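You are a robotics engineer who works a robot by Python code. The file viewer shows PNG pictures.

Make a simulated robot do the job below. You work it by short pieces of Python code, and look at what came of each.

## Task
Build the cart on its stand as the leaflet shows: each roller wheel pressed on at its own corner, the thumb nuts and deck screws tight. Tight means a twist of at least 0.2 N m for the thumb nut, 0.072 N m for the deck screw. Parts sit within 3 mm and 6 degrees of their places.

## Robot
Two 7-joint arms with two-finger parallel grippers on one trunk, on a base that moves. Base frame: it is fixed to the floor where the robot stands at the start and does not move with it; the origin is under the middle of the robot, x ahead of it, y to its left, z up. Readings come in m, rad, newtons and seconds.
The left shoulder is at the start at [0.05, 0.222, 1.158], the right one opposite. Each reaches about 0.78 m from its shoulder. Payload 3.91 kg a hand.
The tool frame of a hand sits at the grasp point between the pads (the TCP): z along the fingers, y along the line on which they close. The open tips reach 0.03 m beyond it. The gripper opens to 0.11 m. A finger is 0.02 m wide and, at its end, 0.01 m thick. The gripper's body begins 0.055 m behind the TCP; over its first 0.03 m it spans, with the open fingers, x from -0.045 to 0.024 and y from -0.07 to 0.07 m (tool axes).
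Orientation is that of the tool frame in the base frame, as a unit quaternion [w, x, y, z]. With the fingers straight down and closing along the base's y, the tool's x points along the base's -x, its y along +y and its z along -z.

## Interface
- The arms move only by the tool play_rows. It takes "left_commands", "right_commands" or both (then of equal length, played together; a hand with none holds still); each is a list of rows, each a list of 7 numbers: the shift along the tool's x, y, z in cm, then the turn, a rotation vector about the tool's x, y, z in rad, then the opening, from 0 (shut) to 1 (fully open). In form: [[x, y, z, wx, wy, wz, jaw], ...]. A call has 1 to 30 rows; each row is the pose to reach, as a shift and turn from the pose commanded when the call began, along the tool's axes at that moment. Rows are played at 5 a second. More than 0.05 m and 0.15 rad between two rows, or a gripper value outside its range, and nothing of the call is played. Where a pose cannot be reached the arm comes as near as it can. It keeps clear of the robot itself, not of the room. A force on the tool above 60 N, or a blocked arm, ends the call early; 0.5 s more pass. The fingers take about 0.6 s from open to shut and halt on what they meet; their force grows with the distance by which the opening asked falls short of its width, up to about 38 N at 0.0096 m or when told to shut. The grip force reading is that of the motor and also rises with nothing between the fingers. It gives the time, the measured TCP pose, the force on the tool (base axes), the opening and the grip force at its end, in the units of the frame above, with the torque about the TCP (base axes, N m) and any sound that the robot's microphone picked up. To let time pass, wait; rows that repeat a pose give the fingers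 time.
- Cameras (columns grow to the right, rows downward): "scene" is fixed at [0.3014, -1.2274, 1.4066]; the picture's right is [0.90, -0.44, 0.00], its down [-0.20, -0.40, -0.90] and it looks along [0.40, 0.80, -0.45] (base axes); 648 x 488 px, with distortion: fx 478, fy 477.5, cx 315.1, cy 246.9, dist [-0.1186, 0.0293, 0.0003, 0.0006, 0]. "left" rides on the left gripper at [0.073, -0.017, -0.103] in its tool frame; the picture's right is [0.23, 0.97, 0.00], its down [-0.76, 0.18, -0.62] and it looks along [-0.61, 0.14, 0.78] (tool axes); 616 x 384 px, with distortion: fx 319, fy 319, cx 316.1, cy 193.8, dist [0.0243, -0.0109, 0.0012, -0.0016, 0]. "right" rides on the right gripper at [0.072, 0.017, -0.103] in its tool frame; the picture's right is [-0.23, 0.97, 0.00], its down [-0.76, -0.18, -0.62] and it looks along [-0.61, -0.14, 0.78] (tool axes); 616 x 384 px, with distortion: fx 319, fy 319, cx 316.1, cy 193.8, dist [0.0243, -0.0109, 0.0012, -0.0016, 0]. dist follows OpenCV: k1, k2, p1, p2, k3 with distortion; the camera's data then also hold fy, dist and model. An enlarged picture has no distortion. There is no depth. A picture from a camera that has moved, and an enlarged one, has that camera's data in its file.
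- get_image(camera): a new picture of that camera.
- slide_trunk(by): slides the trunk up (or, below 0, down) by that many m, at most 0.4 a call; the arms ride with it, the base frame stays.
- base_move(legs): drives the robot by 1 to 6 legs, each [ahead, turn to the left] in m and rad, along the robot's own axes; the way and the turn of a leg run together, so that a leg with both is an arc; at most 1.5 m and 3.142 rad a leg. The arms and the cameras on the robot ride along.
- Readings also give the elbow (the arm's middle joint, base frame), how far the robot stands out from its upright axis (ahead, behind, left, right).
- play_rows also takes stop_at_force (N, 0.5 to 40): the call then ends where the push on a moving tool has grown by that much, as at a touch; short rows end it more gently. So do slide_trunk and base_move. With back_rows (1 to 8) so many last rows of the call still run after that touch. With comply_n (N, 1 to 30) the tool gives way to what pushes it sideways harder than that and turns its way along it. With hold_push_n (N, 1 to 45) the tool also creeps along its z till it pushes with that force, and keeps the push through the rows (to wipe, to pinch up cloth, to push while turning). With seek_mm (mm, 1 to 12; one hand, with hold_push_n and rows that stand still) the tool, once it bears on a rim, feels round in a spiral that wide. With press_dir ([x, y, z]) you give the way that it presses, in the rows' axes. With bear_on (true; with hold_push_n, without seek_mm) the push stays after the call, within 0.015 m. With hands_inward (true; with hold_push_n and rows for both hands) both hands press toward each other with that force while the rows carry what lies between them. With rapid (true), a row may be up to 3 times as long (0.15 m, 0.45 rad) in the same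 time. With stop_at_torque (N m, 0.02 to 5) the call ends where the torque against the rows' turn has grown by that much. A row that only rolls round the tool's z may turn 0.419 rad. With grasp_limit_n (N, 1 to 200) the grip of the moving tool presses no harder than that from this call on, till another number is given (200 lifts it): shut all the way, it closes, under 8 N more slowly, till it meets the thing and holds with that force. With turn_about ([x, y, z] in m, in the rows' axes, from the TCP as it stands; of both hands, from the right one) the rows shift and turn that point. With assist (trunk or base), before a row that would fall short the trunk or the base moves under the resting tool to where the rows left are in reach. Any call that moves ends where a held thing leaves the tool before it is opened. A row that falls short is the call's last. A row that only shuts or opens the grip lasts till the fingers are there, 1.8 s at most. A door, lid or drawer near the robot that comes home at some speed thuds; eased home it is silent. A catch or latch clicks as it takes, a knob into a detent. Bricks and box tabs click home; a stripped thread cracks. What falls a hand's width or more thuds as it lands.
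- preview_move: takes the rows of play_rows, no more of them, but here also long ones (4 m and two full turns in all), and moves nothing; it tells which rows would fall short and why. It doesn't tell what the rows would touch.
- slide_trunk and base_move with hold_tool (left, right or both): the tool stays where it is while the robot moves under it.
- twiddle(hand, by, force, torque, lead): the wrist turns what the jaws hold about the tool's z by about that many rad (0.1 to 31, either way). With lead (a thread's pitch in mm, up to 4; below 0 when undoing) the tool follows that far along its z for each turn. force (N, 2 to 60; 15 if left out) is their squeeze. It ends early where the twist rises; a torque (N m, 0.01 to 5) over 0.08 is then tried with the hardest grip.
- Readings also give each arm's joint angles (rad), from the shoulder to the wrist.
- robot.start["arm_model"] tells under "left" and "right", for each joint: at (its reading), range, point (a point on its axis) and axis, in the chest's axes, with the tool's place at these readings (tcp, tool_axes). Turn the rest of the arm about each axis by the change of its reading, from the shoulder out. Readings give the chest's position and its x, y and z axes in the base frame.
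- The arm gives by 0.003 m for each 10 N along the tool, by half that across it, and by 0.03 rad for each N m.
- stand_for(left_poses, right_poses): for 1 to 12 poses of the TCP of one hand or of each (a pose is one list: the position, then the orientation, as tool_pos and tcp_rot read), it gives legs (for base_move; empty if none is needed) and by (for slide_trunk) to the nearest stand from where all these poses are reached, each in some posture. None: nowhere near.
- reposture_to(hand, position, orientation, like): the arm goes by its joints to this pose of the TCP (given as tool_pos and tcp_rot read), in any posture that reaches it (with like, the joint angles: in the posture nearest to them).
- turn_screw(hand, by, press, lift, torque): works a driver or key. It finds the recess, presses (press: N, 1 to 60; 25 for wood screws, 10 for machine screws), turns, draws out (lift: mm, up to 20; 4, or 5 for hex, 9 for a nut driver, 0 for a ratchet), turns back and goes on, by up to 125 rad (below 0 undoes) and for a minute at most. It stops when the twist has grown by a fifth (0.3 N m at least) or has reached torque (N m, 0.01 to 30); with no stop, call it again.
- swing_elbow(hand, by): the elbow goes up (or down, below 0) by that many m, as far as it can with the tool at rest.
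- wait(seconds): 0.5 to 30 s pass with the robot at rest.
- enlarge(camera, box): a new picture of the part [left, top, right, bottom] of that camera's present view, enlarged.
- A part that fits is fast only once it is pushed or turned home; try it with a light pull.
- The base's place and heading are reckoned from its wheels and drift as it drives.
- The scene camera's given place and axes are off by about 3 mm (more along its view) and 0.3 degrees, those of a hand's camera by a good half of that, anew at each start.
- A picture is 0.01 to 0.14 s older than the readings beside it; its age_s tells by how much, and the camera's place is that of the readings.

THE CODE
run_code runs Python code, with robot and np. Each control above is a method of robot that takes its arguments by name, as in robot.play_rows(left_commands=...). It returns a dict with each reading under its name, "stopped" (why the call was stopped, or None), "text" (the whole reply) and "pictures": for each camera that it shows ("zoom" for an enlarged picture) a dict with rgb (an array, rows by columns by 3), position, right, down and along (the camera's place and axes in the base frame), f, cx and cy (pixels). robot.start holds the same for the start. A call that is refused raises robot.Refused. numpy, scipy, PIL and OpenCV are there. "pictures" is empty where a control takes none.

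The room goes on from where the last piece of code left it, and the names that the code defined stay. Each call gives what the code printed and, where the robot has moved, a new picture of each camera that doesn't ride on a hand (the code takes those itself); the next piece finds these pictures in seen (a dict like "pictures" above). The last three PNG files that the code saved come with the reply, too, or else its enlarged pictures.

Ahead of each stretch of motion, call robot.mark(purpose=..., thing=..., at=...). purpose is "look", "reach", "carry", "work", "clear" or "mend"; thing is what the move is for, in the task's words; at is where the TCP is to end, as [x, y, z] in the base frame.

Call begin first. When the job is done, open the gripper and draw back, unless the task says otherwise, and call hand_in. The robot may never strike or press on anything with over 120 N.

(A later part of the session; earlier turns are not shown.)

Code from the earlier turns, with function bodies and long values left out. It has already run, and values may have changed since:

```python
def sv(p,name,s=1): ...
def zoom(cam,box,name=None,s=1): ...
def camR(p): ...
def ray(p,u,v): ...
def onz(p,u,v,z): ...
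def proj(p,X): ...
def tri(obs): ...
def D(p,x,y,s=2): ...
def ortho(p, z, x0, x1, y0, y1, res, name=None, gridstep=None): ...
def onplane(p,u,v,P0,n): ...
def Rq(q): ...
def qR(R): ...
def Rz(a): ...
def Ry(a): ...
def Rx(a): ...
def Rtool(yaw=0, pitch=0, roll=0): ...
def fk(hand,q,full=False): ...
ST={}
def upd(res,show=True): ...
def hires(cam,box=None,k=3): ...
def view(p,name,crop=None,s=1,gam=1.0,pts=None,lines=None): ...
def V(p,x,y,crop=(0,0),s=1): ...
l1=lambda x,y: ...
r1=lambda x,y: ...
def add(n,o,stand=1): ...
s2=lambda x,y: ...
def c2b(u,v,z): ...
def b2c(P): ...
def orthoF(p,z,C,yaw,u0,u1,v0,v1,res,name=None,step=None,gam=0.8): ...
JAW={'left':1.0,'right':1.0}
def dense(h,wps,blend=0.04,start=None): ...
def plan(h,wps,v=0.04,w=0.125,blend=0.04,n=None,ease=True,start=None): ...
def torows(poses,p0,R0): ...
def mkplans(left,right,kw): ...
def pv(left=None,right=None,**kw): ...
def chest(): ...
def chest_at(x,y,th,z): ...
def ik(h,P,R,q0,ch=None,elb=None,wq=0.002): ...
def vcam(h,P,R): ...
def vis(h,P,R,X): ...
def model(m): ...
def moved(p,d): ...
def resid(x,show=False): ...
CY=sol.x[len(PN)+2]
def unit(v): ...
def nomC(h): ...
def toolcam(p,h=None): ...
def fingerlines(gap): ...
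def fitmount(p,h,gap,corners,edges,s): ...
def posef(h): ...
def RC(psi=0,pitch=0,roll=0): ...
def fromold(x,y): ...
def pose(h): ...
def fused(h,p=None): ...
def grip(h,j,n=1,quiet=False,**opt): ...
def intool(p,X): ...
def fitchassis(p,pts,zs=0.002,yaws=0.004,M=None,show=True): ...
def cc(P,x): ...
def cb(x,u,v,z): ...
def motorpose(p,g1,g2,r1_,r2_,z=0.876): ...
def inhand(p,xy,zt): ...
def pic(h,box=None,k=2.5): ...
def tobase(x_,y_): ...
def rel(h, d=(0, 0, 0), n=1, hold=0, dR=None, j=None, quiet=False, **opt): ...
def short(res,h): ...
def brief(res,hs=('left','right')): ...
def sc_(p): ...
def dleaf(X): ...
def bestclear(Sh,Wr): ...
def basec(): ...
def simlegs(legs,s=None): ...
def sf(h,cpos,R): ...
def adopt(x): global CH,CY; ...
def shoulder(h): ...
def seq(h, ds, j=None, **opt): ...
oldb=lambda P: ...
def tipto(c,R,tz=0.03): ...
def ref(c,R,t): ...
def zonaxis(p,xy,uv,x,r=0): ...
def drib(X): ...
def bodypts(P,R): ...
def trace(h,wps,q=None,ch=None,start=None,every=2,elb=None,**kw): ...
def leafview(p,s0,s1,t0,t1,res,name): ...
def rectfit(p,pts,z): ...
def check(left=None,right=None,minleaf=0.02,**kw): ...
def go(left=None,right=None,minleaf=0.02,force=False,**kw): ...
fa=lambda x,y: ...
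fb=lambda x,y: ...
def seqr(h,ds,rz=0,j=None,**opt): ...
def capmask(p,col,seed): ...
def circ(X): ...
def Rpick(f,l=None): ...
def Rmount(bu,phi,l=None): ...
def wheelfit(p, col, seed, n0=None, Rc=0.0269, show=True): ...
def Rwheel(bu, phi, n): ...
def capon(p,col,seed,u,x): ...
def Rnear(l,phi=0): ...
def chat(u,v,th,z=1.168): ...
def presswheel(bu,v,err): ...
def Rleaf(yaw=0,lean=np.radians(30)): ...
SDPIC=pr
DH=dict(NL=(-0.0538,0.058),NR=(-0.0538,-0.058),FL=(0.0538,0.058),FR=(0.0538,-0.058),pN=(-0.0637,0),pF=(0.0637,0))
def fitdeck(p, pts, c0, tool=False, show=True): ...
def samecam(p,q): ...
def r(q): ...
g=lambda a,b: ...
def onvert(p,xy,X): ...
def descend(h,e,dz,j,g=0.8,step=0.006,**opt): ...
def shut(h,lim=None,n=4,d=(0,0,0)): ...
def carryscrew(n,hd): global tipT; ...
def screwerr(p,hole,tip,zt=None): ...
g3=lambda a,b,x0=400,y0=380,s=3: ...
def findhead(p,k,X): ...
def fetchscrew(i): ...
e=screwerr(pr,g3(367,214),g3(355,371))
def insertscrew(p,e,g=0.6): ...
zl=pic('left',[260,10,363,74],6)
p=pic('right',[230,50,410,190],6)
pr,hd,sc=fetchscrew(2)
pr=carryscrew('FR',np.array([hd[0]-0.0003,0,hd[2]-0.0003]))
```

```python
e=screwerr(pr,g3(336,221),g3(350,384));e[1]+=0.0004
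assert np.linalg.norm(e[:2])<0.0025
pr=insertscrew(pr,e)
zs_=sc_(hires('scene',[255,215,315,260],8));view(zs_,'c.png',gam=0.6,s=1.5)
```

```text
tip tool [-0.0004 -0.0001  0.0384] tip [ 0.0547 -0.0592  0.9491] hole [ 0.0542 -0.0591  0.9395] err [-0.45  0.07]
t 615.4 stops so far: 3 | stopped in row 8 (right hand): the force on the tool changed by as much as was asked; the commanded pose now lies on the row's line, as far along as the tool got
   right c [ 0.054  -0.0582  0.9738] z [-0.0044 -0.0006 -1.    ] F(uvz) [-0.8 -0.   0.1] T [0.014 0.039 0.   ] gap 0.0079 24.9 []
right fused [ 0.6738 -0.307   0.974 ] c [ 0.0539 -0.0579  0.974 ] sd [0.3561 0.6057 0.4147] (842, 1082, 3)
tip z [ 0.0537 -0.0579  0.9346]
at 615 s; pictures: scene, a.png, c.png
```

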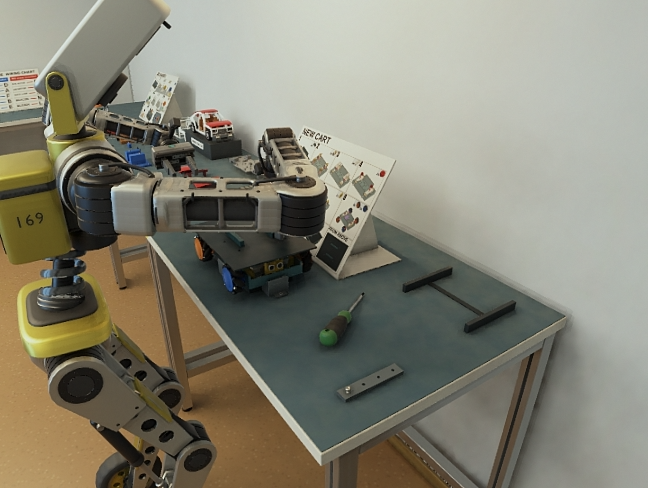

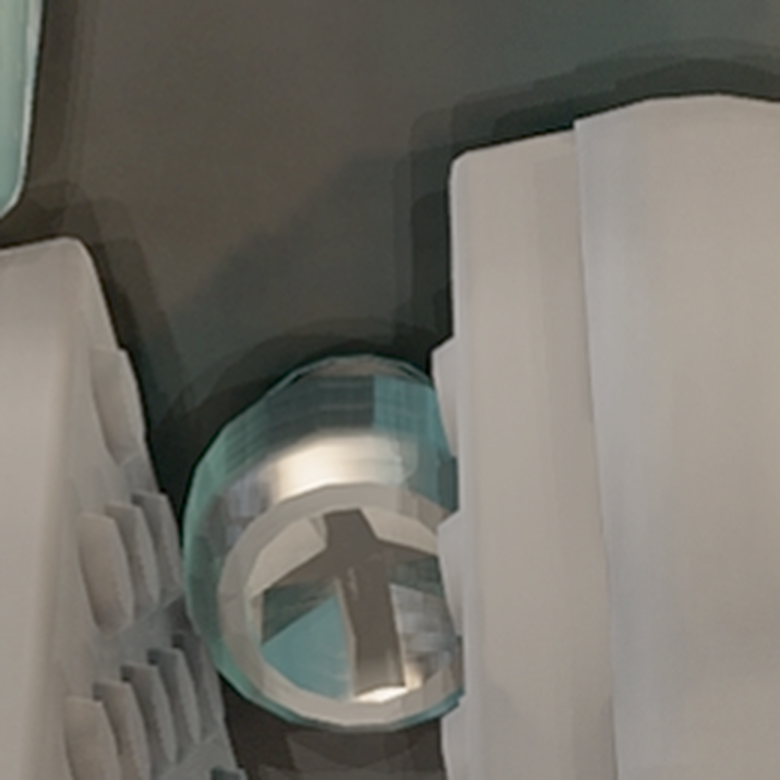

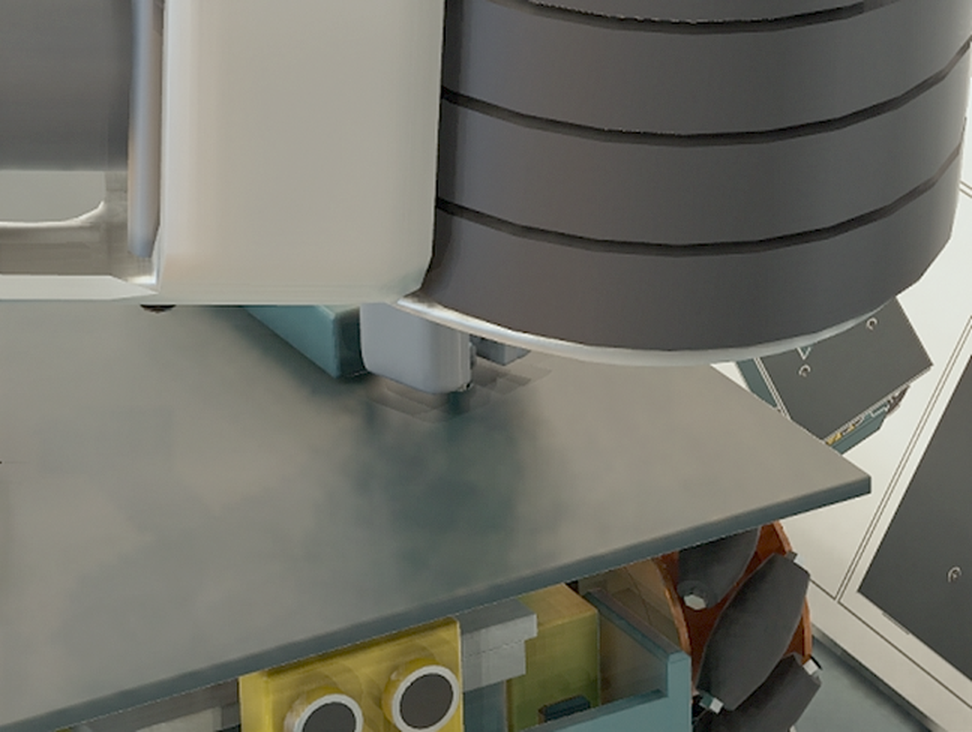

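```python
robot.mark(purpose='clear',thing='deck screw',at=list(c2b(*DH['FR'],1.01)))
grip('right',0.14)
p=pic('right',[230,50,410,190],6);view(p,'c.png',gam=0.6,crop=(400,380,660,640),s=3)
pr,hd,sc=fetchscrew(3)
assert sc>0.8 and abs(hd[1])<0.0013
shut('right',20)
assert 0.007<ST['right_finger_gap']<0.009
pr=carryscrew('NR',np.array([hd[0]-0.0003,0,hd[2]-0.0003]))
view(pr,'a.png',gam=0.6,crop=(400,380,660,640),s=3)
```

```text
t 615.8 stops so far: 3
   right c [ 0.054  -0.0585  0.9738] z [-0.0047 -0.0015 -1.    ] F(uvz) [-0.2 -0.3  0.3] T [-0.009  0.011  0.   ] gap 0.0149 0.1 [('left_mean force', [0.23, 0.04, 0.11]), ('right_mean force', [-0.03, -0.34, -0.2])]
      q [1.48, 0.515, -1.428, 1.785, -1.623, 1.686, -0.625] elb [-0.0581 -0.3191  1.1335]
right fused [ 0.6738 -0.3071  0.974 ] c [ 0.0539 -0.0581  0.974 ] sd [0.3283 0.588  0.3965] (842, 1082, 3)
right end c [-0.0578 -0.4693  0.908 ] box [-0.058 -0.469  0.908] [ 0.054 -0.058  1.015] leaf min 0.121 (row 0) lowest 0.878 17 rows
t 619.5 stops so far: 3
   right c [-0.0549 -0.4706  0.9072] z [ 0.0094  0.0029 -1.    ] F(uvz) [-0.1  0.9 -0.5] T [-0.013 -0.029  0.01 ] gap 0.0221 0.0 []
      q [1.19, 1.676, -1.414, 1.813, -1.585, 1.337, -1.454] elb [-0.3393 -0.4836  1.1627]
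right fused [ 0.6127 -0.7294  0.9079] c [-0.0548 -0.4707  0.9079] sd [0.2147 0.078  1.0541] (903, 1202, 3)
head (np.int64(522), np.int64(556)) score 0.96
[-0.059  -0.4702  0.867 ] [-0.0042  0.0005 -0.0409]
t 620.5 stops so far: 3
   right c [-0.0569 -0.4693  0.892 ] z [ 0.0093  0.0016 -1.    ] F(uvz) [ 0.6  0.6 -0.6] T [-0.04   0.005  0.03 ] gap 0.0182 0.0 []
right fused [ 0.6103 -0.7279  0.8921] c [-0.057  -0.4689  0.8921] sd [0.2536 0.4335 0.2157] (903, 1202, 3)
head (np.int64(554), np.int64(655)) score 0.94
in tool [-0.0004 -0.0019  0.0251]
Traceback (most recent call last):
  File "code221", line 5, in <module>
    assert sc>0.8 and abs(hd[1])<0.0013
           ^^^^^^^^^^^^^^^^^^^^^^^^^^^^
AssertionError
at 621 s; pictures: scene, c.png, a.png, b.png
```

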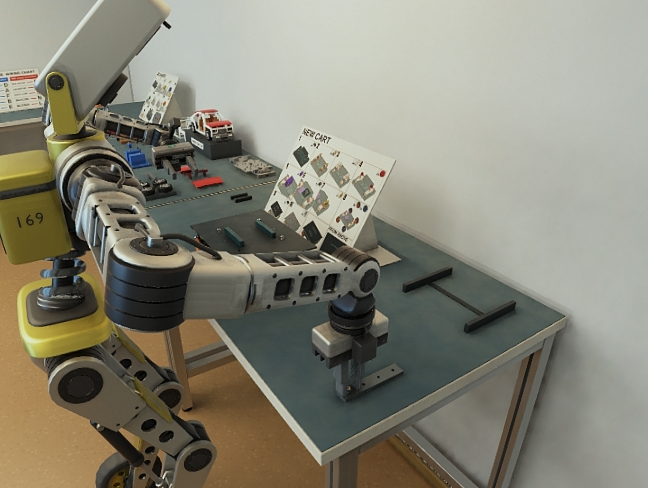

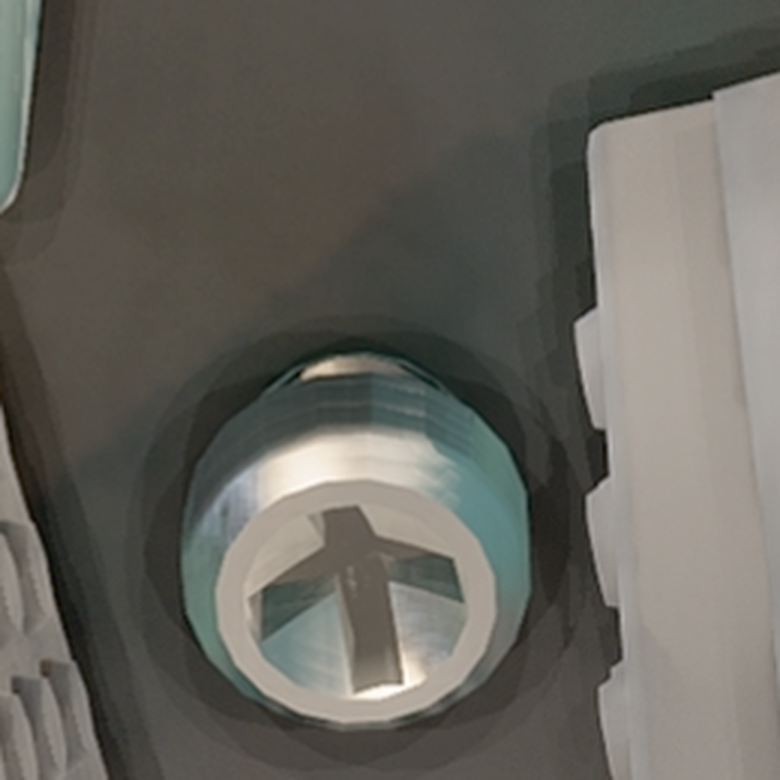

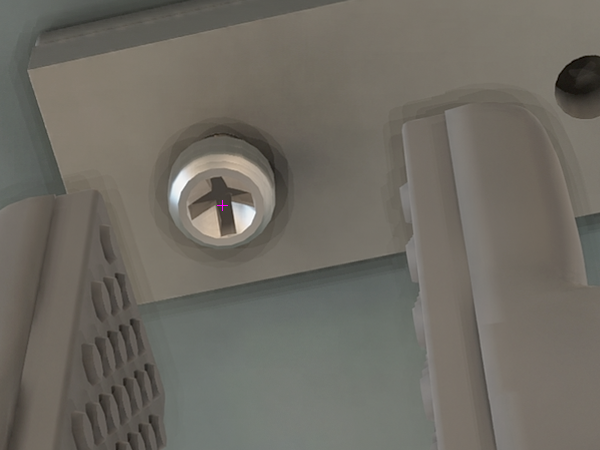

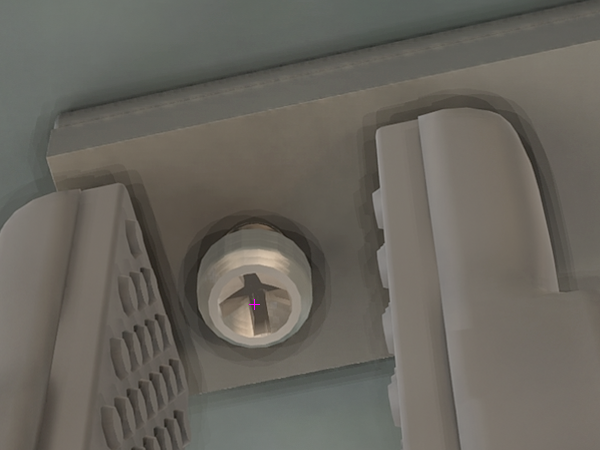

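```python
P,R=pose('right');d=[float(a) for a in R.T@(Rz(CY)@np.array([-0.0014,0,0]))*100]
res=robot.play_rows(right_commands=[d+[0,0,0,0.16]]+[d+[0,0,0,0]]*4,grasp_limit_n=20);upd(res,False);JAW['right']=0;short(res,'right')
assert 0.007<ST['right_finger_gap']<0.009
pr=carryscrew('NR',np.array([hd[0]-0.0003,0,hd[2]]))
view(pr,'a.png',gam=0.6,crop=(400,380,660,640),s=3)
```

```text
t 622.2 stops so far: 3
   right c [-0.0586 -0.469   0.8918] z [ 0.0099  0.0017 -0.9999] F(uvz) [ 0.4  0.4 -0.7] T [-0.013 -0.029 -0.01 ] gap 0.008 26.7 [('left_mean force', [0.01, -0.41, 0.1]), ('right_mean force', [-0.22, -0.1, -0.17])]
right end c [-0.0586 -0.469   0.9058] box [-0.059 -0.469  0.899] [-0.059 -0.469  0.906] leaf min 0.329 (row 0) lowest 0.869 2 rows
t 623.1 stops so far: 3
   right c [-0.0596 -0.4686  0.906 ] z [ 0.0096  0.0016 -1.    ] F(uvz) [-0.3  0.2 -0.1] T [-0.011 -0.009  0.   ] gap 0.008 26.7 []
      q [1.176, 1.691, -1.41, 1.833, -1.585, 1.326, -1.45] elb [-0.3387 -0.4828  1.1651]
right end c [-0.0536 -0.0573  0.9856] box [-0.059 -0.465  0.924] [-0.054 -0.057  1.015] leaf min 0.217 (row 15) lowest 0.894 16 rows
t 626.7 stops so far: 3
   right c [-0.0538 -0.0568  0.9854] z [-0.0004 -0.0014 -1.    ] F(uvz) [-0.2 -0.4 -0.4] T [ 0.009 -0.011  0.01 ] gap 0.008 26.2 []
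      q [1.506, 0.593, -1.415, 2.208, -1.541, 1.7, 0.325] elb [-0.0675 -0.3421  1.1386]
right fused [ 0.5666 -0.3182  0.9855] c [-0.0539 -0.0569  0.9855] sd [0.1095 0.4298 0.1535] (842, 1082, 3)
at 627 s; pictures: scene, a.png
```

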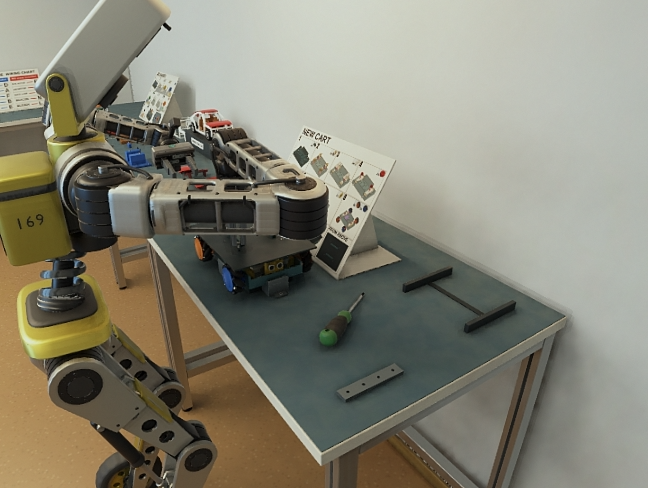

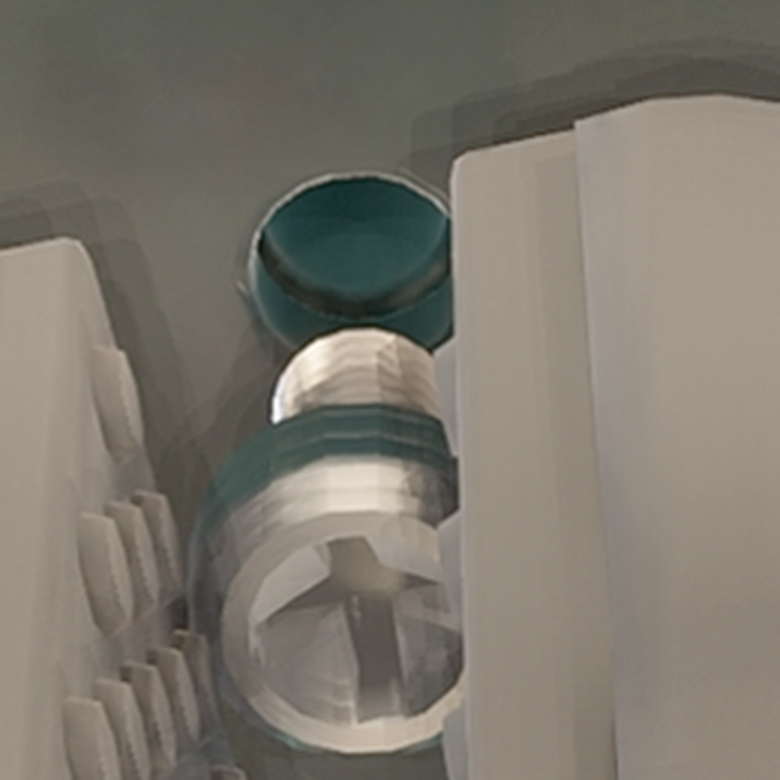

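```python
e=screwerr(pr,g3(359,274),g3(361,406));e[1]+=0.0003
assert np.linalg.norm(e[:2])<0.0025
pr=insertscrew(pr,e)
```

```text
tip tool [-0.0009  0.0001  0.038 ] tip [-0.0541 -0.0578  0.9474] hole [-0.0542 -0.0579  0.9395] err [-0.08 -0.04]
t 629.0 stops so far: 3 | stopped in row 9 (right hand): the force on the tool changed by as much as was asked; the commanded pose now lies on the row's line, as far along as the tool got
   right c [-0.0534 -0.0575  0.9731] z [-0.0014  0.0006 -1.    ] F(uvz) [ 0.1  1.3 -0.4] T [0.024 0.037 0.01 ] gap 0.008 26.7 []
right fused [ 0.5669 -0.3188  0.9735] c [-0.0537 -0.0575  0.9735] sd [0.3862 0.1977 0.7558] (842, 1082, 3)
tip z [-0.0539 -0.0581  0.9343]
at 629 s; pictures: scene, a.png
```

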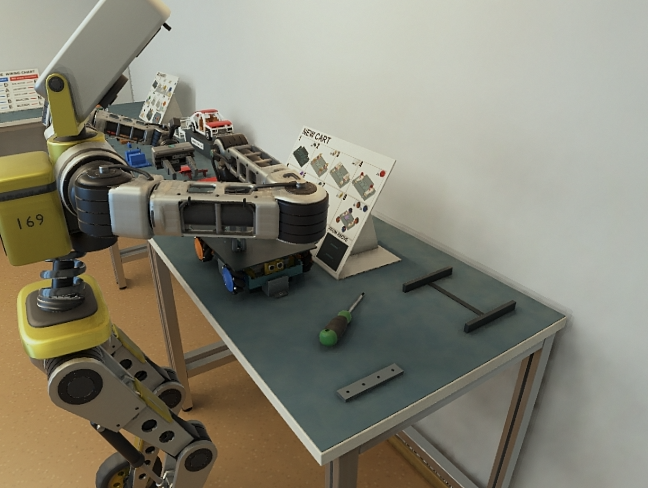

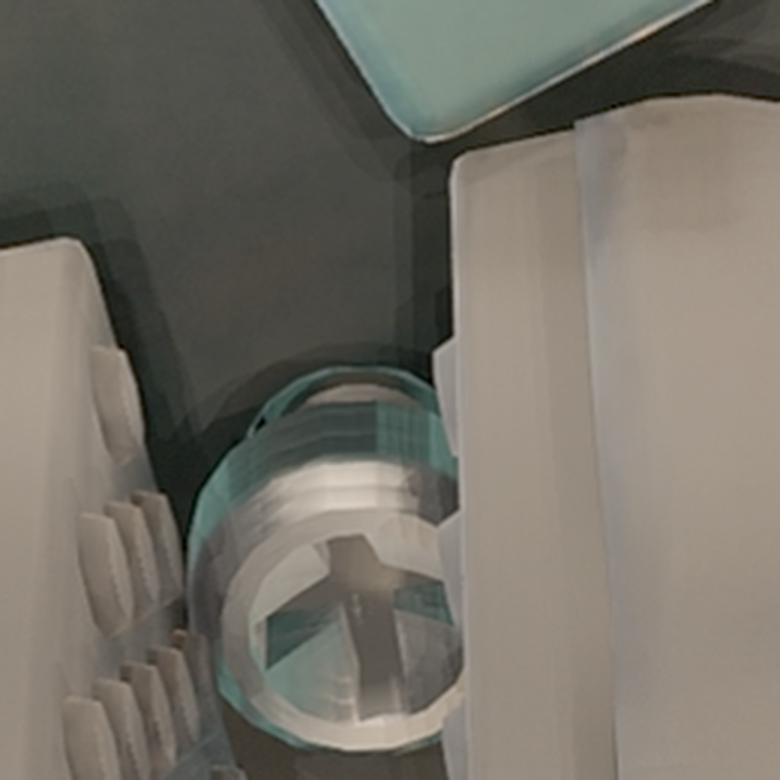

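```python
sdB=b2c(onz(SDPIC,570,137,0.866));sdN=b2c(onz(SDPIC,898,152,0.866));sdTip=b2c(onz(SDPIC,1195,163,0.866));print(sdB,sdN,sdTip)
sdd=unit(sdTip-sdB);hS=np.arctan2(sdd[1],sdd[0]);print(hS,np.linalg.norm(sdTip-sdB))
sG=0.089;Rg=RC(hS-np.pi);G=sdB+sG*sdd
def hoR(gam,h): # right tool with the tip along +x
    d=np.array([np.sin(gam)*np.cos(h),np.sin(gam)*np.sin(h),-np.cos(gam)]);z=np.array([-np.cos(gam)*np.cos(h),-np.cos(gam)*np.sin(h),-np.sin(gam)])
    return Rz(CY)@np.column_stack([d,np.cross(z,d),z])
def hoL(gam,h):
    Rr_=hoR(gam,h);z=Rr_[:,0];x_=Rr_[:,1]*np.sign(Rr_[:,1]@(Rz(CY)@[1,0,0]));return np.column_stack([x_,np.cross(z,x_),z])
gam,hH=np.radians(40),-1.4
RrH,RlH=hoR(gam,hH),hoL(gam,hH)
NK=c2b(0.03,-0.10,1.09)   # neck point at the handover
PrH=NK-RrH@[0,0,0.018];PlH=NK-RlH@[0,0,sG-0.038]
print(b2c(PrH),b2c(PlH),'tip',b2c(NK+RrH[:,0]*0.112))
P,R=pose('right');c0=b2c(P)
wr=[(c2b(c0[0],c0[1],1.015),R,0.14),(c2b(0.02,-0.22,1.01),RC(-2.3),0.4),(c2b(G[0],G[1],0.96),Rg,0.45),(c2b(G[0],G[1],0.884),Rg,0.45)]
q=trace('right',wr,blend=0.02,every=3)
w2=[(c2b(G[0],G[1],0.96),Rg,0),(c2b(0.05,-0.24,1.07),hoR(1.2,-0.5),0),(PrH,RrH,0)]
q=trace('right',w2,q=q,start=wr[-1][:2],blend=0.03,every=3)
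wl=[(c2b(0.0,0.17,1.17),hoL(0.75,-1.5)@Rz(0.6),0.45),(PlH-RlH[:,2]*0.085,RlH,0.48),(PlH,RlH,0.48)]
ql=trace('left',wl,blend=0.03,every=3)
for n in ('FL','FR','NR','NL'):
  for zc_ in (1.168,1.235):
    q2,e1,e2,pts=ik('left',c2b(*DH[n],1.113),RC(np.pi),ql,chat(*basec(),z=zc_));print(n,zc_,q2.round(2),'%.3f'%(e1+e2),b2c(pts[3]).round(2))
```

```text
[-0.023  -0.3497  0.866 ] [ 0.0645 -0.2935  0.866 ] [ 0.1449 -0.241   0.866 ]
0.5746298201754945 0.19995621652369314
[ 0.0323 -0.1136  1.1016] [ 0.0244 -0.0677  1.1291] tip [ 0.0422 -0.1709  1.0042]
0 [-0.054 -0.058  0.995] q [ 1.52  0.59 -1.39  2.2  -1.51  1.71  0.33] err 0.000 elb [-0.07 -0.34  1.14] leaf: fore 0.331 body 0.222 cam 0.266 rib 0.257 lowz 1.050 maxu 0.003
3 [-0.009 -0.155  1.012] q [ 1.54  0.9  -1.34  2.13 -1.48  1.75  0.2 ] err 0.000 elb [-0.13 -0.41  1.15] leaf: fore 0.305 body 0.188 cam 0.218 rib 0.226 lowz 1.067 maxu 0.048
6 [ 0.036 -0.26   0.985] q [ 1.47  1.12 -1.37  1.93 -1.57  1.69  0.08] err 0.000 elb [-0.18 -0.45  1.14] leaf: fore 0.271 body 0.185 cam 0.161 rib 0.261 lowz 1.040 maxu 0.088
9 [ 0.052 -0.301  0.898] q [ 1.31  1.15 -1.45  1.8  -1.7   1.48  0.05] err 0.000 elb [-0.19 -0.45  1.12] leaf: fore 0.239 body 0.158 cam 0.142 rib 0.274 lowz 0.953 maxu 0.100
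10 [ 0.052 -0.301  0.884] q [ 1.28  1.14 -1.47  1.79 -1.72  1.44  0.05] err 0.000 elb [-0.19 -0.45  1.11] leaf: fore 0.234 body 0.152 cam 0.138 rib 0.277 lowz 0.939 maxu 0.100
0 [ 0.052 -0.301  0.906] q [ 1.32  1.15 -1.45  1.8  -1.69  1.5   0.05] err 0.000 elb [-0.19 -0.45  1.12] leaf: fore 0.242 body 0.162 cam 0.144 rib 0.273 lowz 0.961 maxu 0.100
3 [ 0.051 -0.287  0.986] q [ 1.48  1.09 -1.37  1.76 -1.53  1.76  0.33] err 0.000 elb [-0.17 -0.45  1.14] leaf: fore 0.256 body 0.176 cam 0.164 rib 0.244 lowz 1.037 maxu 0.109
6 [ 0.051 -0.267  1.022] q [ 1.54  0.99 -1.35  1.66 -1.39  1.9   0.72] err 0.000 elb [-0.15 -0.43  1.15] leaf: fore 0.249 body 0.167 cam 0.177 rib 0.219 lowz 1.068 maxu 0.130
9 [ 0.05  -0.245  1.057] q [ 1.6   0.93 -1.33  1.56 -1.23  1.98  1.11] err 0.000 elb [-0.13 -0.42  1.16] leaf: fore 0.248 body 0.163 cam 0.197 rib 0.205 lowz 1.100 maxu 0.146
12 [ 0.045 -0.207  1.078] q [ 1.6   0.91 -1.3   1.54 -1.04  1.9   1.49] err 0.000 elb [-0.13 -0.42  1.16] leaf: fore 0.251 body 0.160 cam 0.212 rib 0.196 lowz 1.113 maxu 0.148
15 [ 0.039 -0.161  1.09 ] q [ 1.56  0.96 -1.27  1.64 -0.89  1.66  1.83] err 0.000 elb [-0.14 -0.42  1.15] leaf: fore 0.259 body 0.163 cam 0.221 rib 0.190 lowz 1.114 maxu 0.131
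18 [ 0.033 -0.119  1.1  ] q [ 1.52  1.02 -1.26  1.79 -0.82  1.36  2.13] err 0.000 elb [-0.15 -0.43  1.15] leaf: fore 0.272 body 0.173 cam 0.235 rib 0.192 lowz 1.118 maxu 0.105
19 [ 0.032 -0.114  1.102] q [ 1.51  1.03 -1.26  1.82 -0.82  1.32  2.17] err 0.000 elb [-0.16 -0.44  1.15] leaf: fore 0.275 body 0.175 cam 0.237 rib 0.192 lowz 1.119 maxu 0.101
0 [-0.045  0.304  1.038] q [ 0.54  1.72 -0.83  1.97 -0.2   1.18 -1.75] err 0.000 elb [-0.31  0.55  1.18] leaf: fore 0.373 body 0.238 cam 0.330 rib 0.316 lowz 1.009 maxu 0.008
3 [-0.03   0.258  1.083] q [ 0.53  1.68 -0.52  2.13 -0.45  1.02 -0.96] err 0.000 elb [-0.3   0.55  1.18] leaf: fore 0.374 body 0.252 cam 0.311 rib 0.285 lowz 1.055 maxu 0.023
6 [-0.014  0.212  1.129] q [ 0.89  1.23 -0.42  2.15 -0.98  1.32  0.1 ] err 0.000 elb [-0.21  0.53  1.1 ] leaf: fore 0.376 body 0.257 cam 0.296 rib 0.268 lowz 1.109 maxu 0.036
9 [0.001 0.158 1.17 ] q [ 1.33  0.91 -0.67  2.03 -1.14  1.54  0.75] err 0.000 elb [-0.12  0.48  1.12] leaf: fore 0.377 body 0.267 cam 0.284 rib 0.263 lowz 1.163 maxu 0.044
12 [0.009 0.059 1.185] q [ 1.53  0.61 -0.88  1.96 -1.32  1.47  1.34] err 0.000 elb [-0.06  0.41  1.15] leaf: fore 0.361 body 0.275 cam 0.275 rib 0.271 lowz 1.185 maxu 0.035
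15 [ 0.02  -0.04   1.162] q [ 1.6   0.34 -1.06  1.82 -1.5   1.37  1.71] err 0.000 elb [-0.02  0.33  1.17] leaf: fore 0.326 body 0.263 cam 0.251 rib 0.276 lowz 1.171 maxu 0.044
17 [ 0.024 -0.068  1.129] q [ 1.55  0.28 -1.13  1.8  -1.59  1.31  1.72] err 0.000 elb [-0.02  0.31  1.15] leaf: fore 0.311 body 0.241 cam 0.229 rib 0.248 lowz 1.138 maxu 0.049
FL 1.168 [ 1.73  0.3  -1.32  1.58 -1.41  1.86  1.34] 0.000 [-0.03  0.32  1.22]
FL 1.235 [ 1.61  0.33 -1.4   1.66 -1.52  1.75  1.36] 0.000 [-0.03  0.33  1.25]
FR 1.168 [ 1.78 -0.08 -1.38  1.21 -1.43  1.81  1.34] 0.000 [-0.03  0.21  1.23]
FR 1.235 [ 1.66 -0.05 -1.45  1.3  -1.52  1.7   1.38] 0.000 [-0.02  0.22  1.26]
NR 1.168 [ 1.78 -0.04 -1.32  1.62 -1.34  1.79  1.74] 0.000 [-0.03  0.22  1.24]
NR 1.235 [ 1.66 -0.03 -1.43  1.7  -1.46  1.7   1.76] 0.000 [-0.02  0.23  1.26]
NL 1.168 [ 1.73  0.33 -1.25  1.97 -1.28  1.84  1.72] 0.000 [-0.03  0.33  1.22]
NL 1.235 [ 1.61  0.36 -1.36  2.06 -1.44  1.75  1.73] 0.000 [-0.03  0.34  1.25]
at 629 s; pictures: none, as the robot has not moved
```

```python
robot.mark(purpose='clear',thing='deck screw',at=list(c2b(*DH['NR'],1.01)))
grip('right',0.14)
p=pic('right',[230,50,410,190],6);view(p,'c.png',gam=0.6,crop=(400,380,660,640),s=3)
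P,R=pose('right');c0=b2c(P)
robot.mark(purpose='reach',thing='screwdriver',at=list(c2b(G[0],G[1],0.884)))
wr=[(c2b(c0[0],c0[1],1.015),R,0.14),(c2b(0.02,-0.22,1.01),RC(-2.3),0.4),(c2b(G[0],G[1],0.97),Rg,0.45),(c2b(G[0],G[1],0.925),Rg,0.45)]
go(right=wr,blend=0.02,v=0.034)
pr=pic('right',[130,0,500,260],3.8);view(pr,'a.png',gam=0.7);SDH=pr
zs_=sc_(hires('scene',[300,280,381,360],8));view(zs_,'b.png',gam=0.7,s=1.5);SDS=zs_
```

```text
t 629.5 stops so far: 3
   right c [-0.054  -0.0581  0.9733] z [-0.0034  0.0002 -1.    ] F(uvz) [-0.2  0.3  0.4] T [-0.03   0.003  0.   ] gap 0.0152 0.0 [('left_mean force', [-0.07, 0.0, 0.22]), ('right_mean force', [-0.1, 0.42, -0.16])]
      q [1.482, 0.602, -1.435, 2.213, -1.576, 1.682, 0.318] elb [-0.0703 -0.3457  1.129 ]
right fused [ 0.5665 -0.3192  0.9733] c [-0.0541 -0.0579  0.9733] sd [0.2714 0.4125 0.2048] (842, 1082, 3)
right end c [ 0.0517 -0.3013  0.925 ] box [-0.054 -0.301  0.925] [ 0.052 -0.058  1.014] leaf min 0.150 (row 11) lowest 0.895 12 rows
t 632.3 stops so far: 3
   right c [ 0.0544 -0.3015  0.9247] z [-0.005  -0.0012 -1.    ] F(uvz) [-0.  -0.1  0.6] T [0.011 0.009 0.01 ] gap 0.0493 0.1 []
      q [1.37, 1.148, -1.436, 1.799, -1.66, 1.546, 0.051] elb [-0.1899 -0.4538  1.1238]
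right fused [ 0.7017 -0.549   0.9244] c [ 0.0541 -0.3016  0.9244] sd [0.3524 1.2682 0.7796] (991, 1407, 3)
at 632 s; pictures: scene, c.png, a.png, b.png
```

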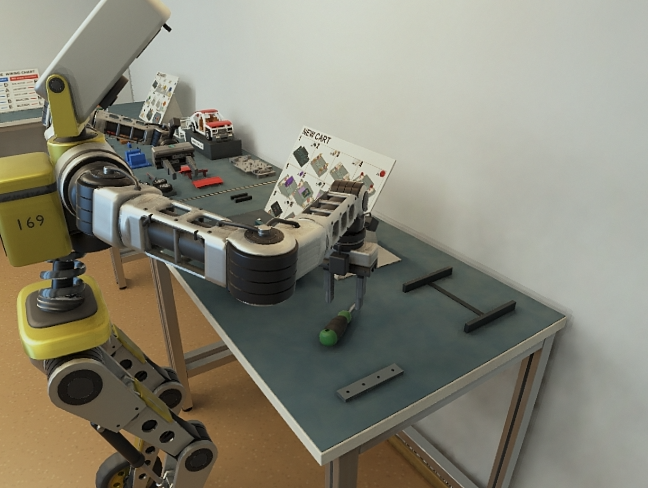

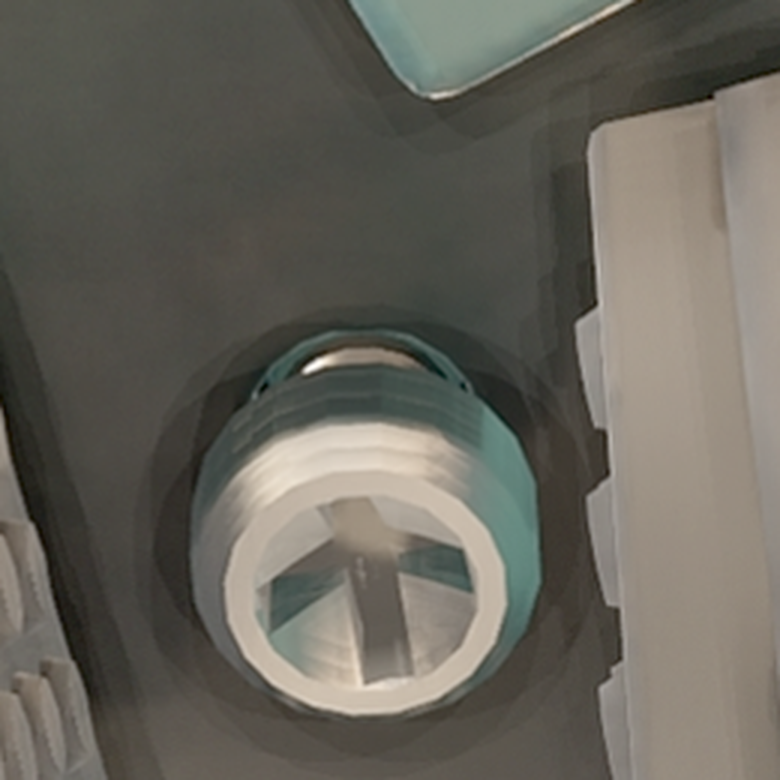

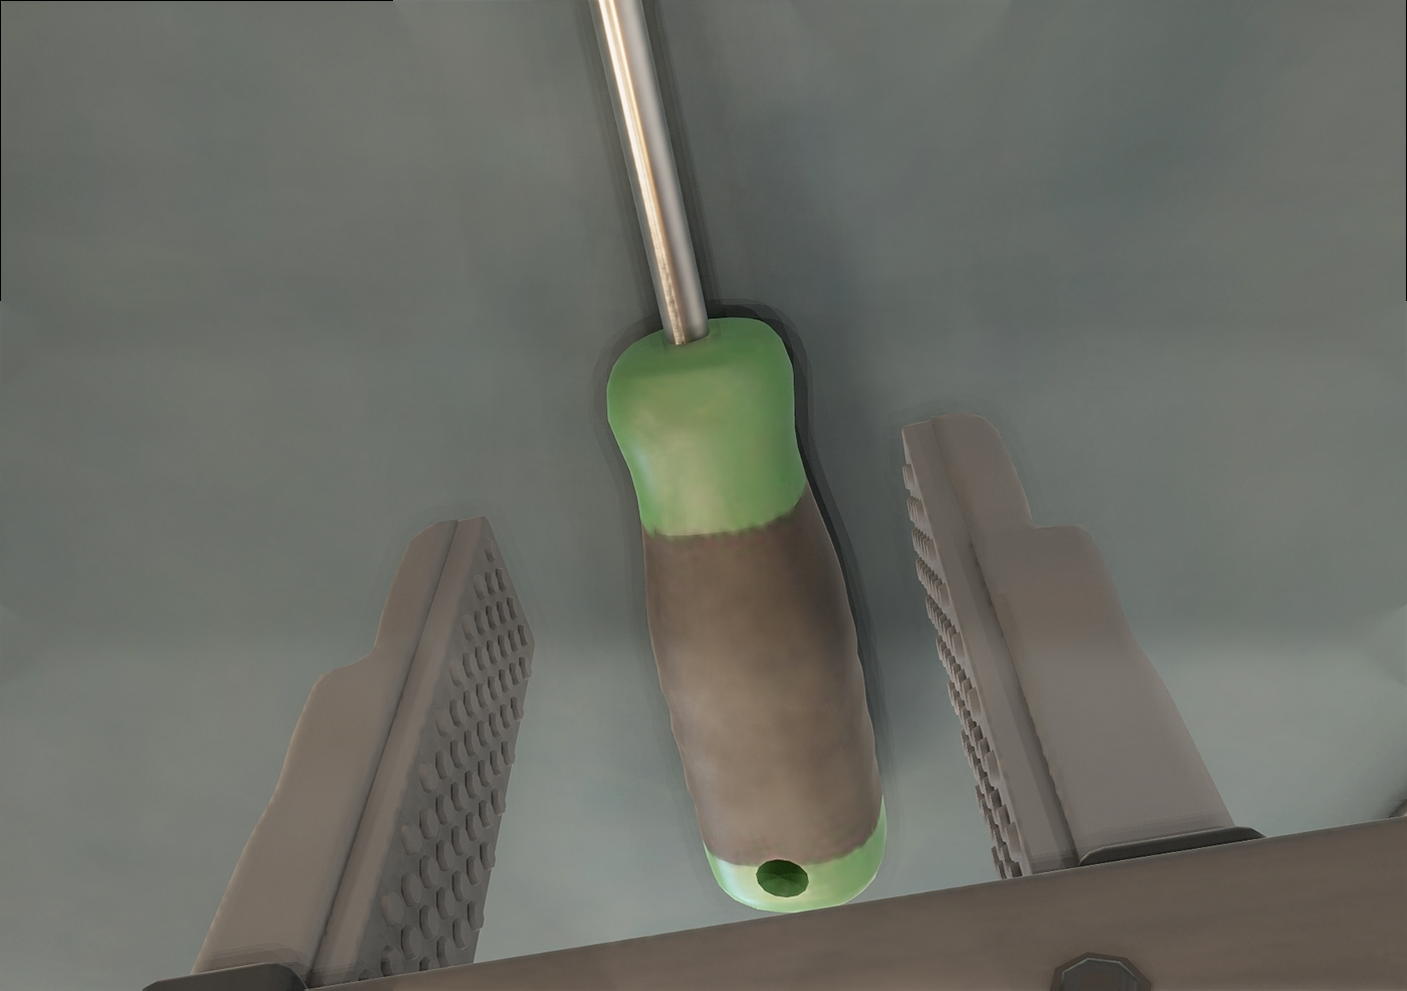

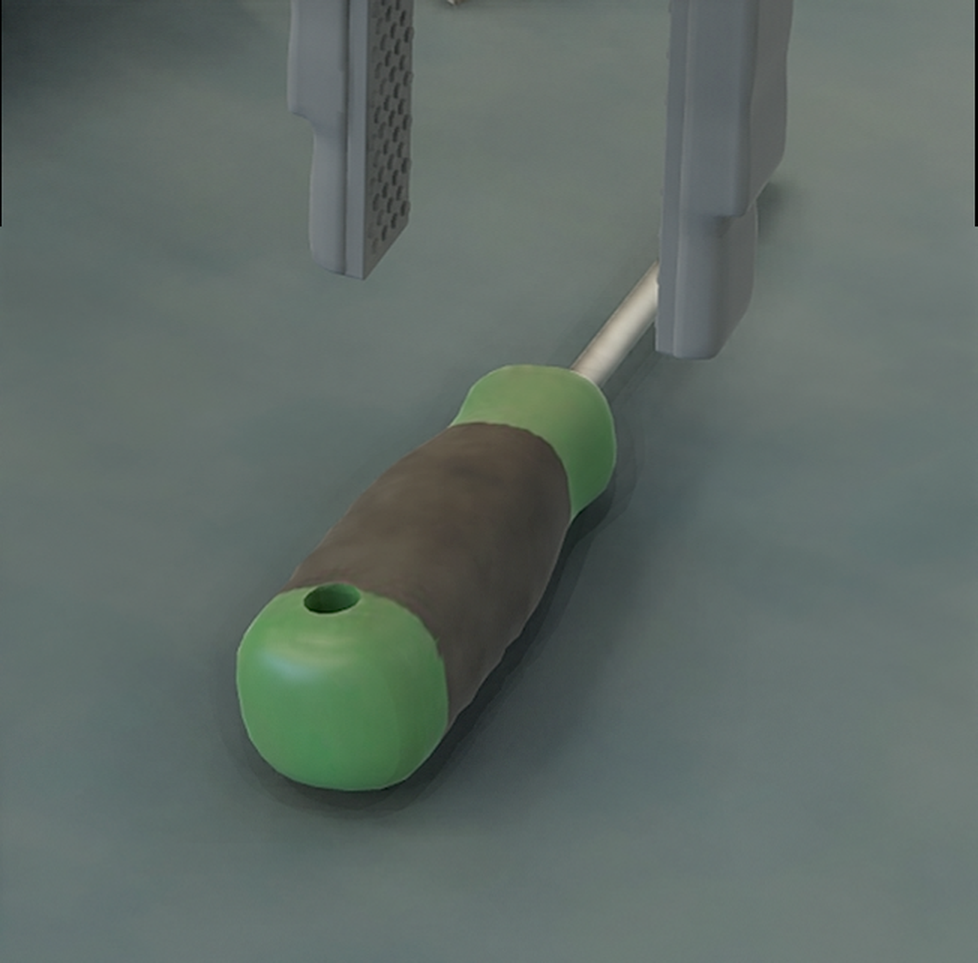

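```python
print(pose('right')); print(pose('left'))
print(sdB, sdN, sdTip, hS, sG)
```

```text
(array([ 0.7017, -0.549 ,  0.9244]), array([[ 0.7722,  0.6354, -0.0051],
       [ 0.6354, -0.7722, -0.0022],
       [-0.0053, -0.0016, -1.    ]]))
(array([0.5303, 0.0498, 1.0308]), array([[ 0.0219, -0.9961,  0.0859],
       [-0.2703, -0.0887, -0.9587],
       [ 0.9625, -0.0022, -0.2712]]))
[-0.023  -0.3497  0.866 ] [ 0.0645 -0.2935  0.866 ] [ 0.1449 -0.241   0.866 ] 0.5746298201754945 0.089
at 632 s; pictures: none, as the robot has not moved
```

```python
p=pic('right',[0,0,616,384],2)
sdd=unit(sdTip-sdB)
view(p,'a.png',pts=[c2b(*sdB),c2b(*sdN),c2b(*sdTip),c2b(*(sdB+sG*sdd))])
r=robot.get_image(camera='scene'); ps=r['pictures']['scene']
view(ps,'b.png',s=2)
print(p['rgb'].shape)
```

```text
right fused [ 0.7017 -0.549   0.9244] c [ 0.0541 -0.3016  0.9244] sd [0.3524 1.2682 0.7796] (771, 1229, 3)
(771, 1229, 3)
at 632 s; pictures: a.png, b.png
```

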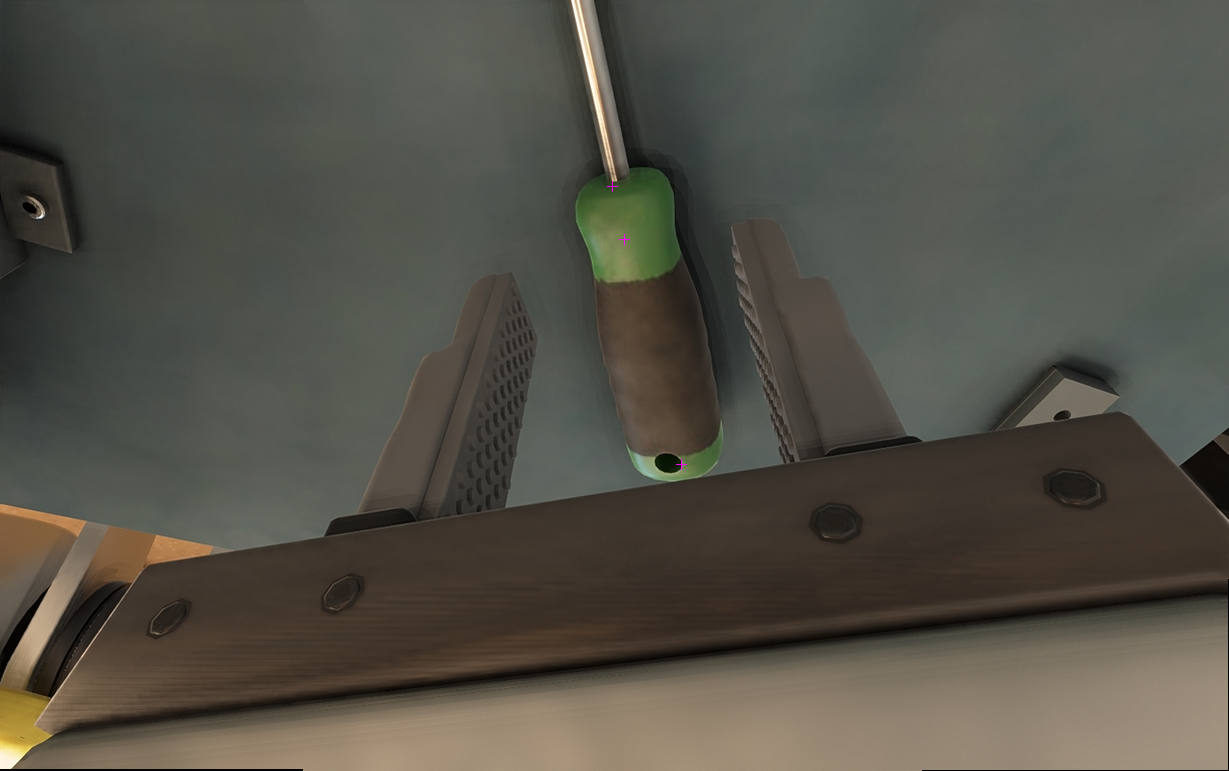

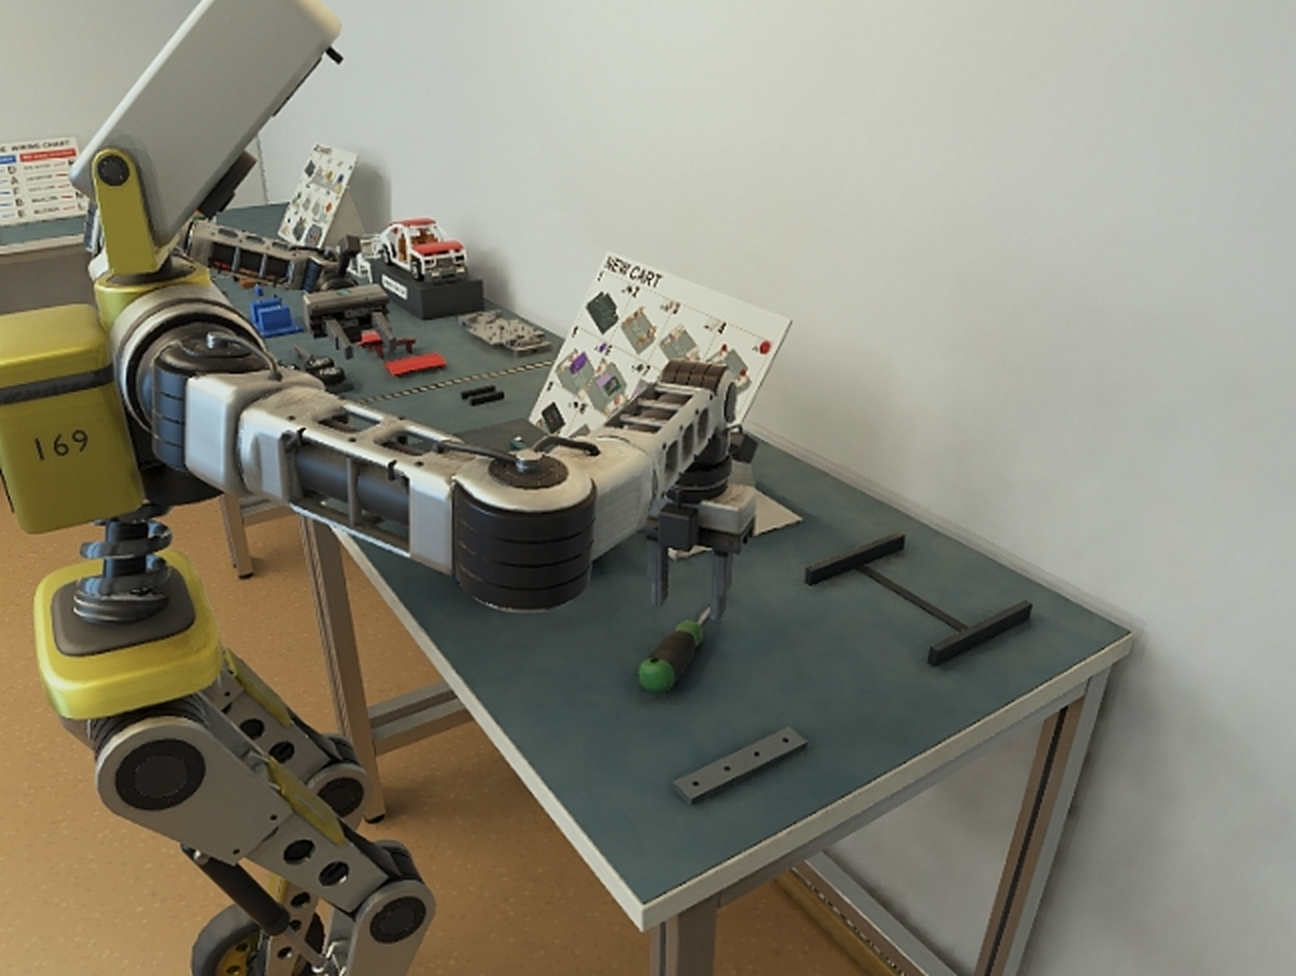

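```python
for z in (0.862,0.866):
    A=[b2c(onz(p,*xy,z)) for xy in [(584,0),(616,172),(626,215),(637,275),(656,360),(674,445)]]
    A=np.array(A);print(z);print(A.round(4))
    n=np.array([-sdd[1],sdd[0],0]);print('lat mm',((A-sdB)@n*1000).round(1),'s',((A-sdB)@sdd).round(4))
P,R=pose('right');print('TCP lat',(b2c(P)-sdB)@n,'s',(b2c(P)-sdB)@sdd, 'xaxis head',np.arctan2(*(Rz(-CY)@R[:,0])[[1,0]]))
view(p,'a.png',crop=[500,0,800,500],s=2,gam=0.7)
view(SDS,'b.png',gam=0.8)
```

```text
0.862
[[ 0.1009 -0.2743  0.862 ]
 [ 0.0669 -0.2936  0.862 ]
 [ 0.0567 -0.3001  0.862 ]
 [ 0.0406 -0.3092  0.862 ]
 [ 0.0142 -0.3255  0.862 ]
 [-0.0185 -0.3452  0.862 ]]
lat mm [-4.  -1.8 -1.7 -0.6  0.1  1.3] s [0.145  0.1059 0.0939 0.0754 0.0443 0.0062]
0.866
[[ 0.1015 -0.2743  0.866 ]
 [ 0.0683 -0.2932  0.866 ]
 [ 0.0584 -0.2995  0.866 ]
 [ 0.0427 -0.3084  0.866 ]
 [ 0.0169 -0.3243  0.866 ]
 [-0.015  -0.3436  0.866 ]]
lat mm [-4.4 -2.2 -2.1 -1.  -0.4  0.8] s [0.1454 0.1073 0.0956 0.0775 0.0472 0.01  ]
TCP lat -0.0015358737193391255 s 0.0908584536816431 xaxis head 0.5745951333417376
at 632 s; pictures: a.png, b.png
```

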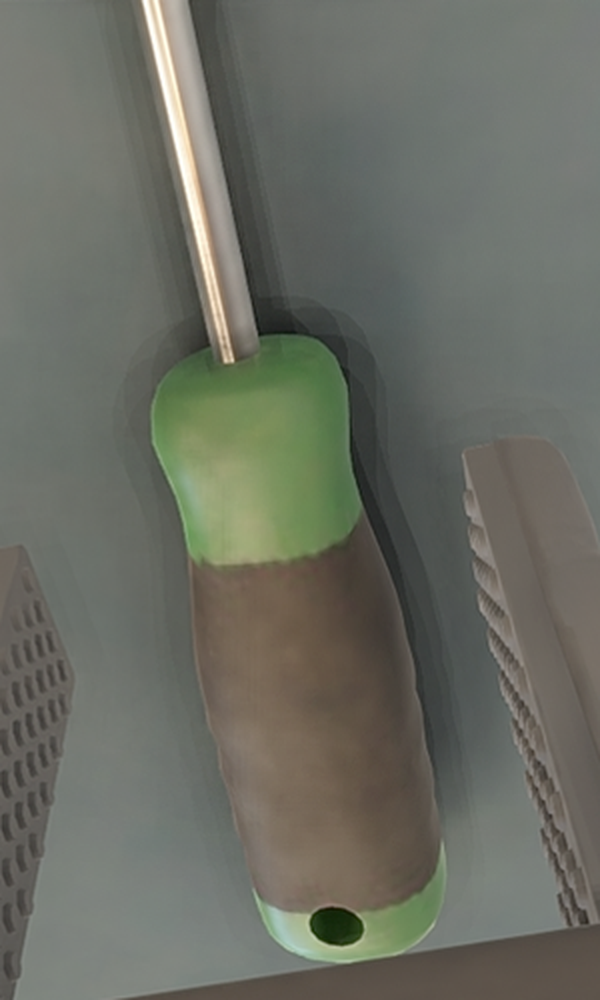

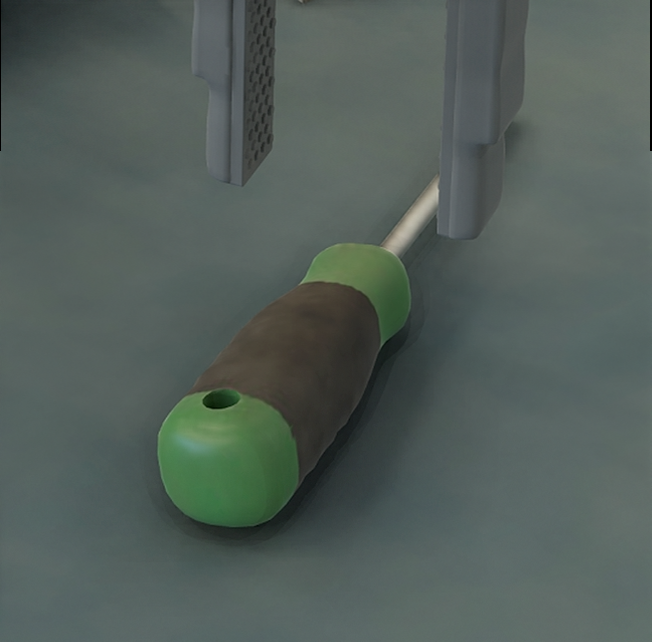

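```python
hS2=hS-0.036
Rg2=RC(hS2-np.pi)
Gc=np.array([0.0538,-0.3021,0.8845])
robot.mark(purpose='reach',thing='screwdriver',at=[float(a) for a in c2b(*Gc)])
res=go(right=[(c2b(Gc[0],Gc[1],0.91),Rg2,0.45),(c2b(*Gc),Rg2,0.45)],v=0.012,blend=0.005)
p=pic('right',[0,0,616,384],2);view(p,'a.png')
```

```text
right end c [ 0.0538 -0.3021  0.8845] box [ 0.054 -0.302  0.884] [ 0.054 -0.302  0.918] leaf min 0.139 (row 4) lowest 0.854 5 rows
t 633.6 stops so far: 3
   right c [ 0.0531 -0.3012  0.8852] z [ 0.0048 -0.001  -1.    ] F(uvz) [-0.7 -0.2  0.3] T [ 0.026 -0.033 -0.03 ] gap 0.0493 0.1 []
      q [1.29, 1.143, -1.466, 1.789, -1.721, 1.445, 0.086] elb [-0.1888 -0.4517  1.1111]
right fused [ 0.7006 -0.5487  0.8852] c [ 0.053  -0.3012  0.8852] sd [0.242  0.8649 0.4663] (771, 1229, 3)
at 634 s; pictures: scene, a.png
```

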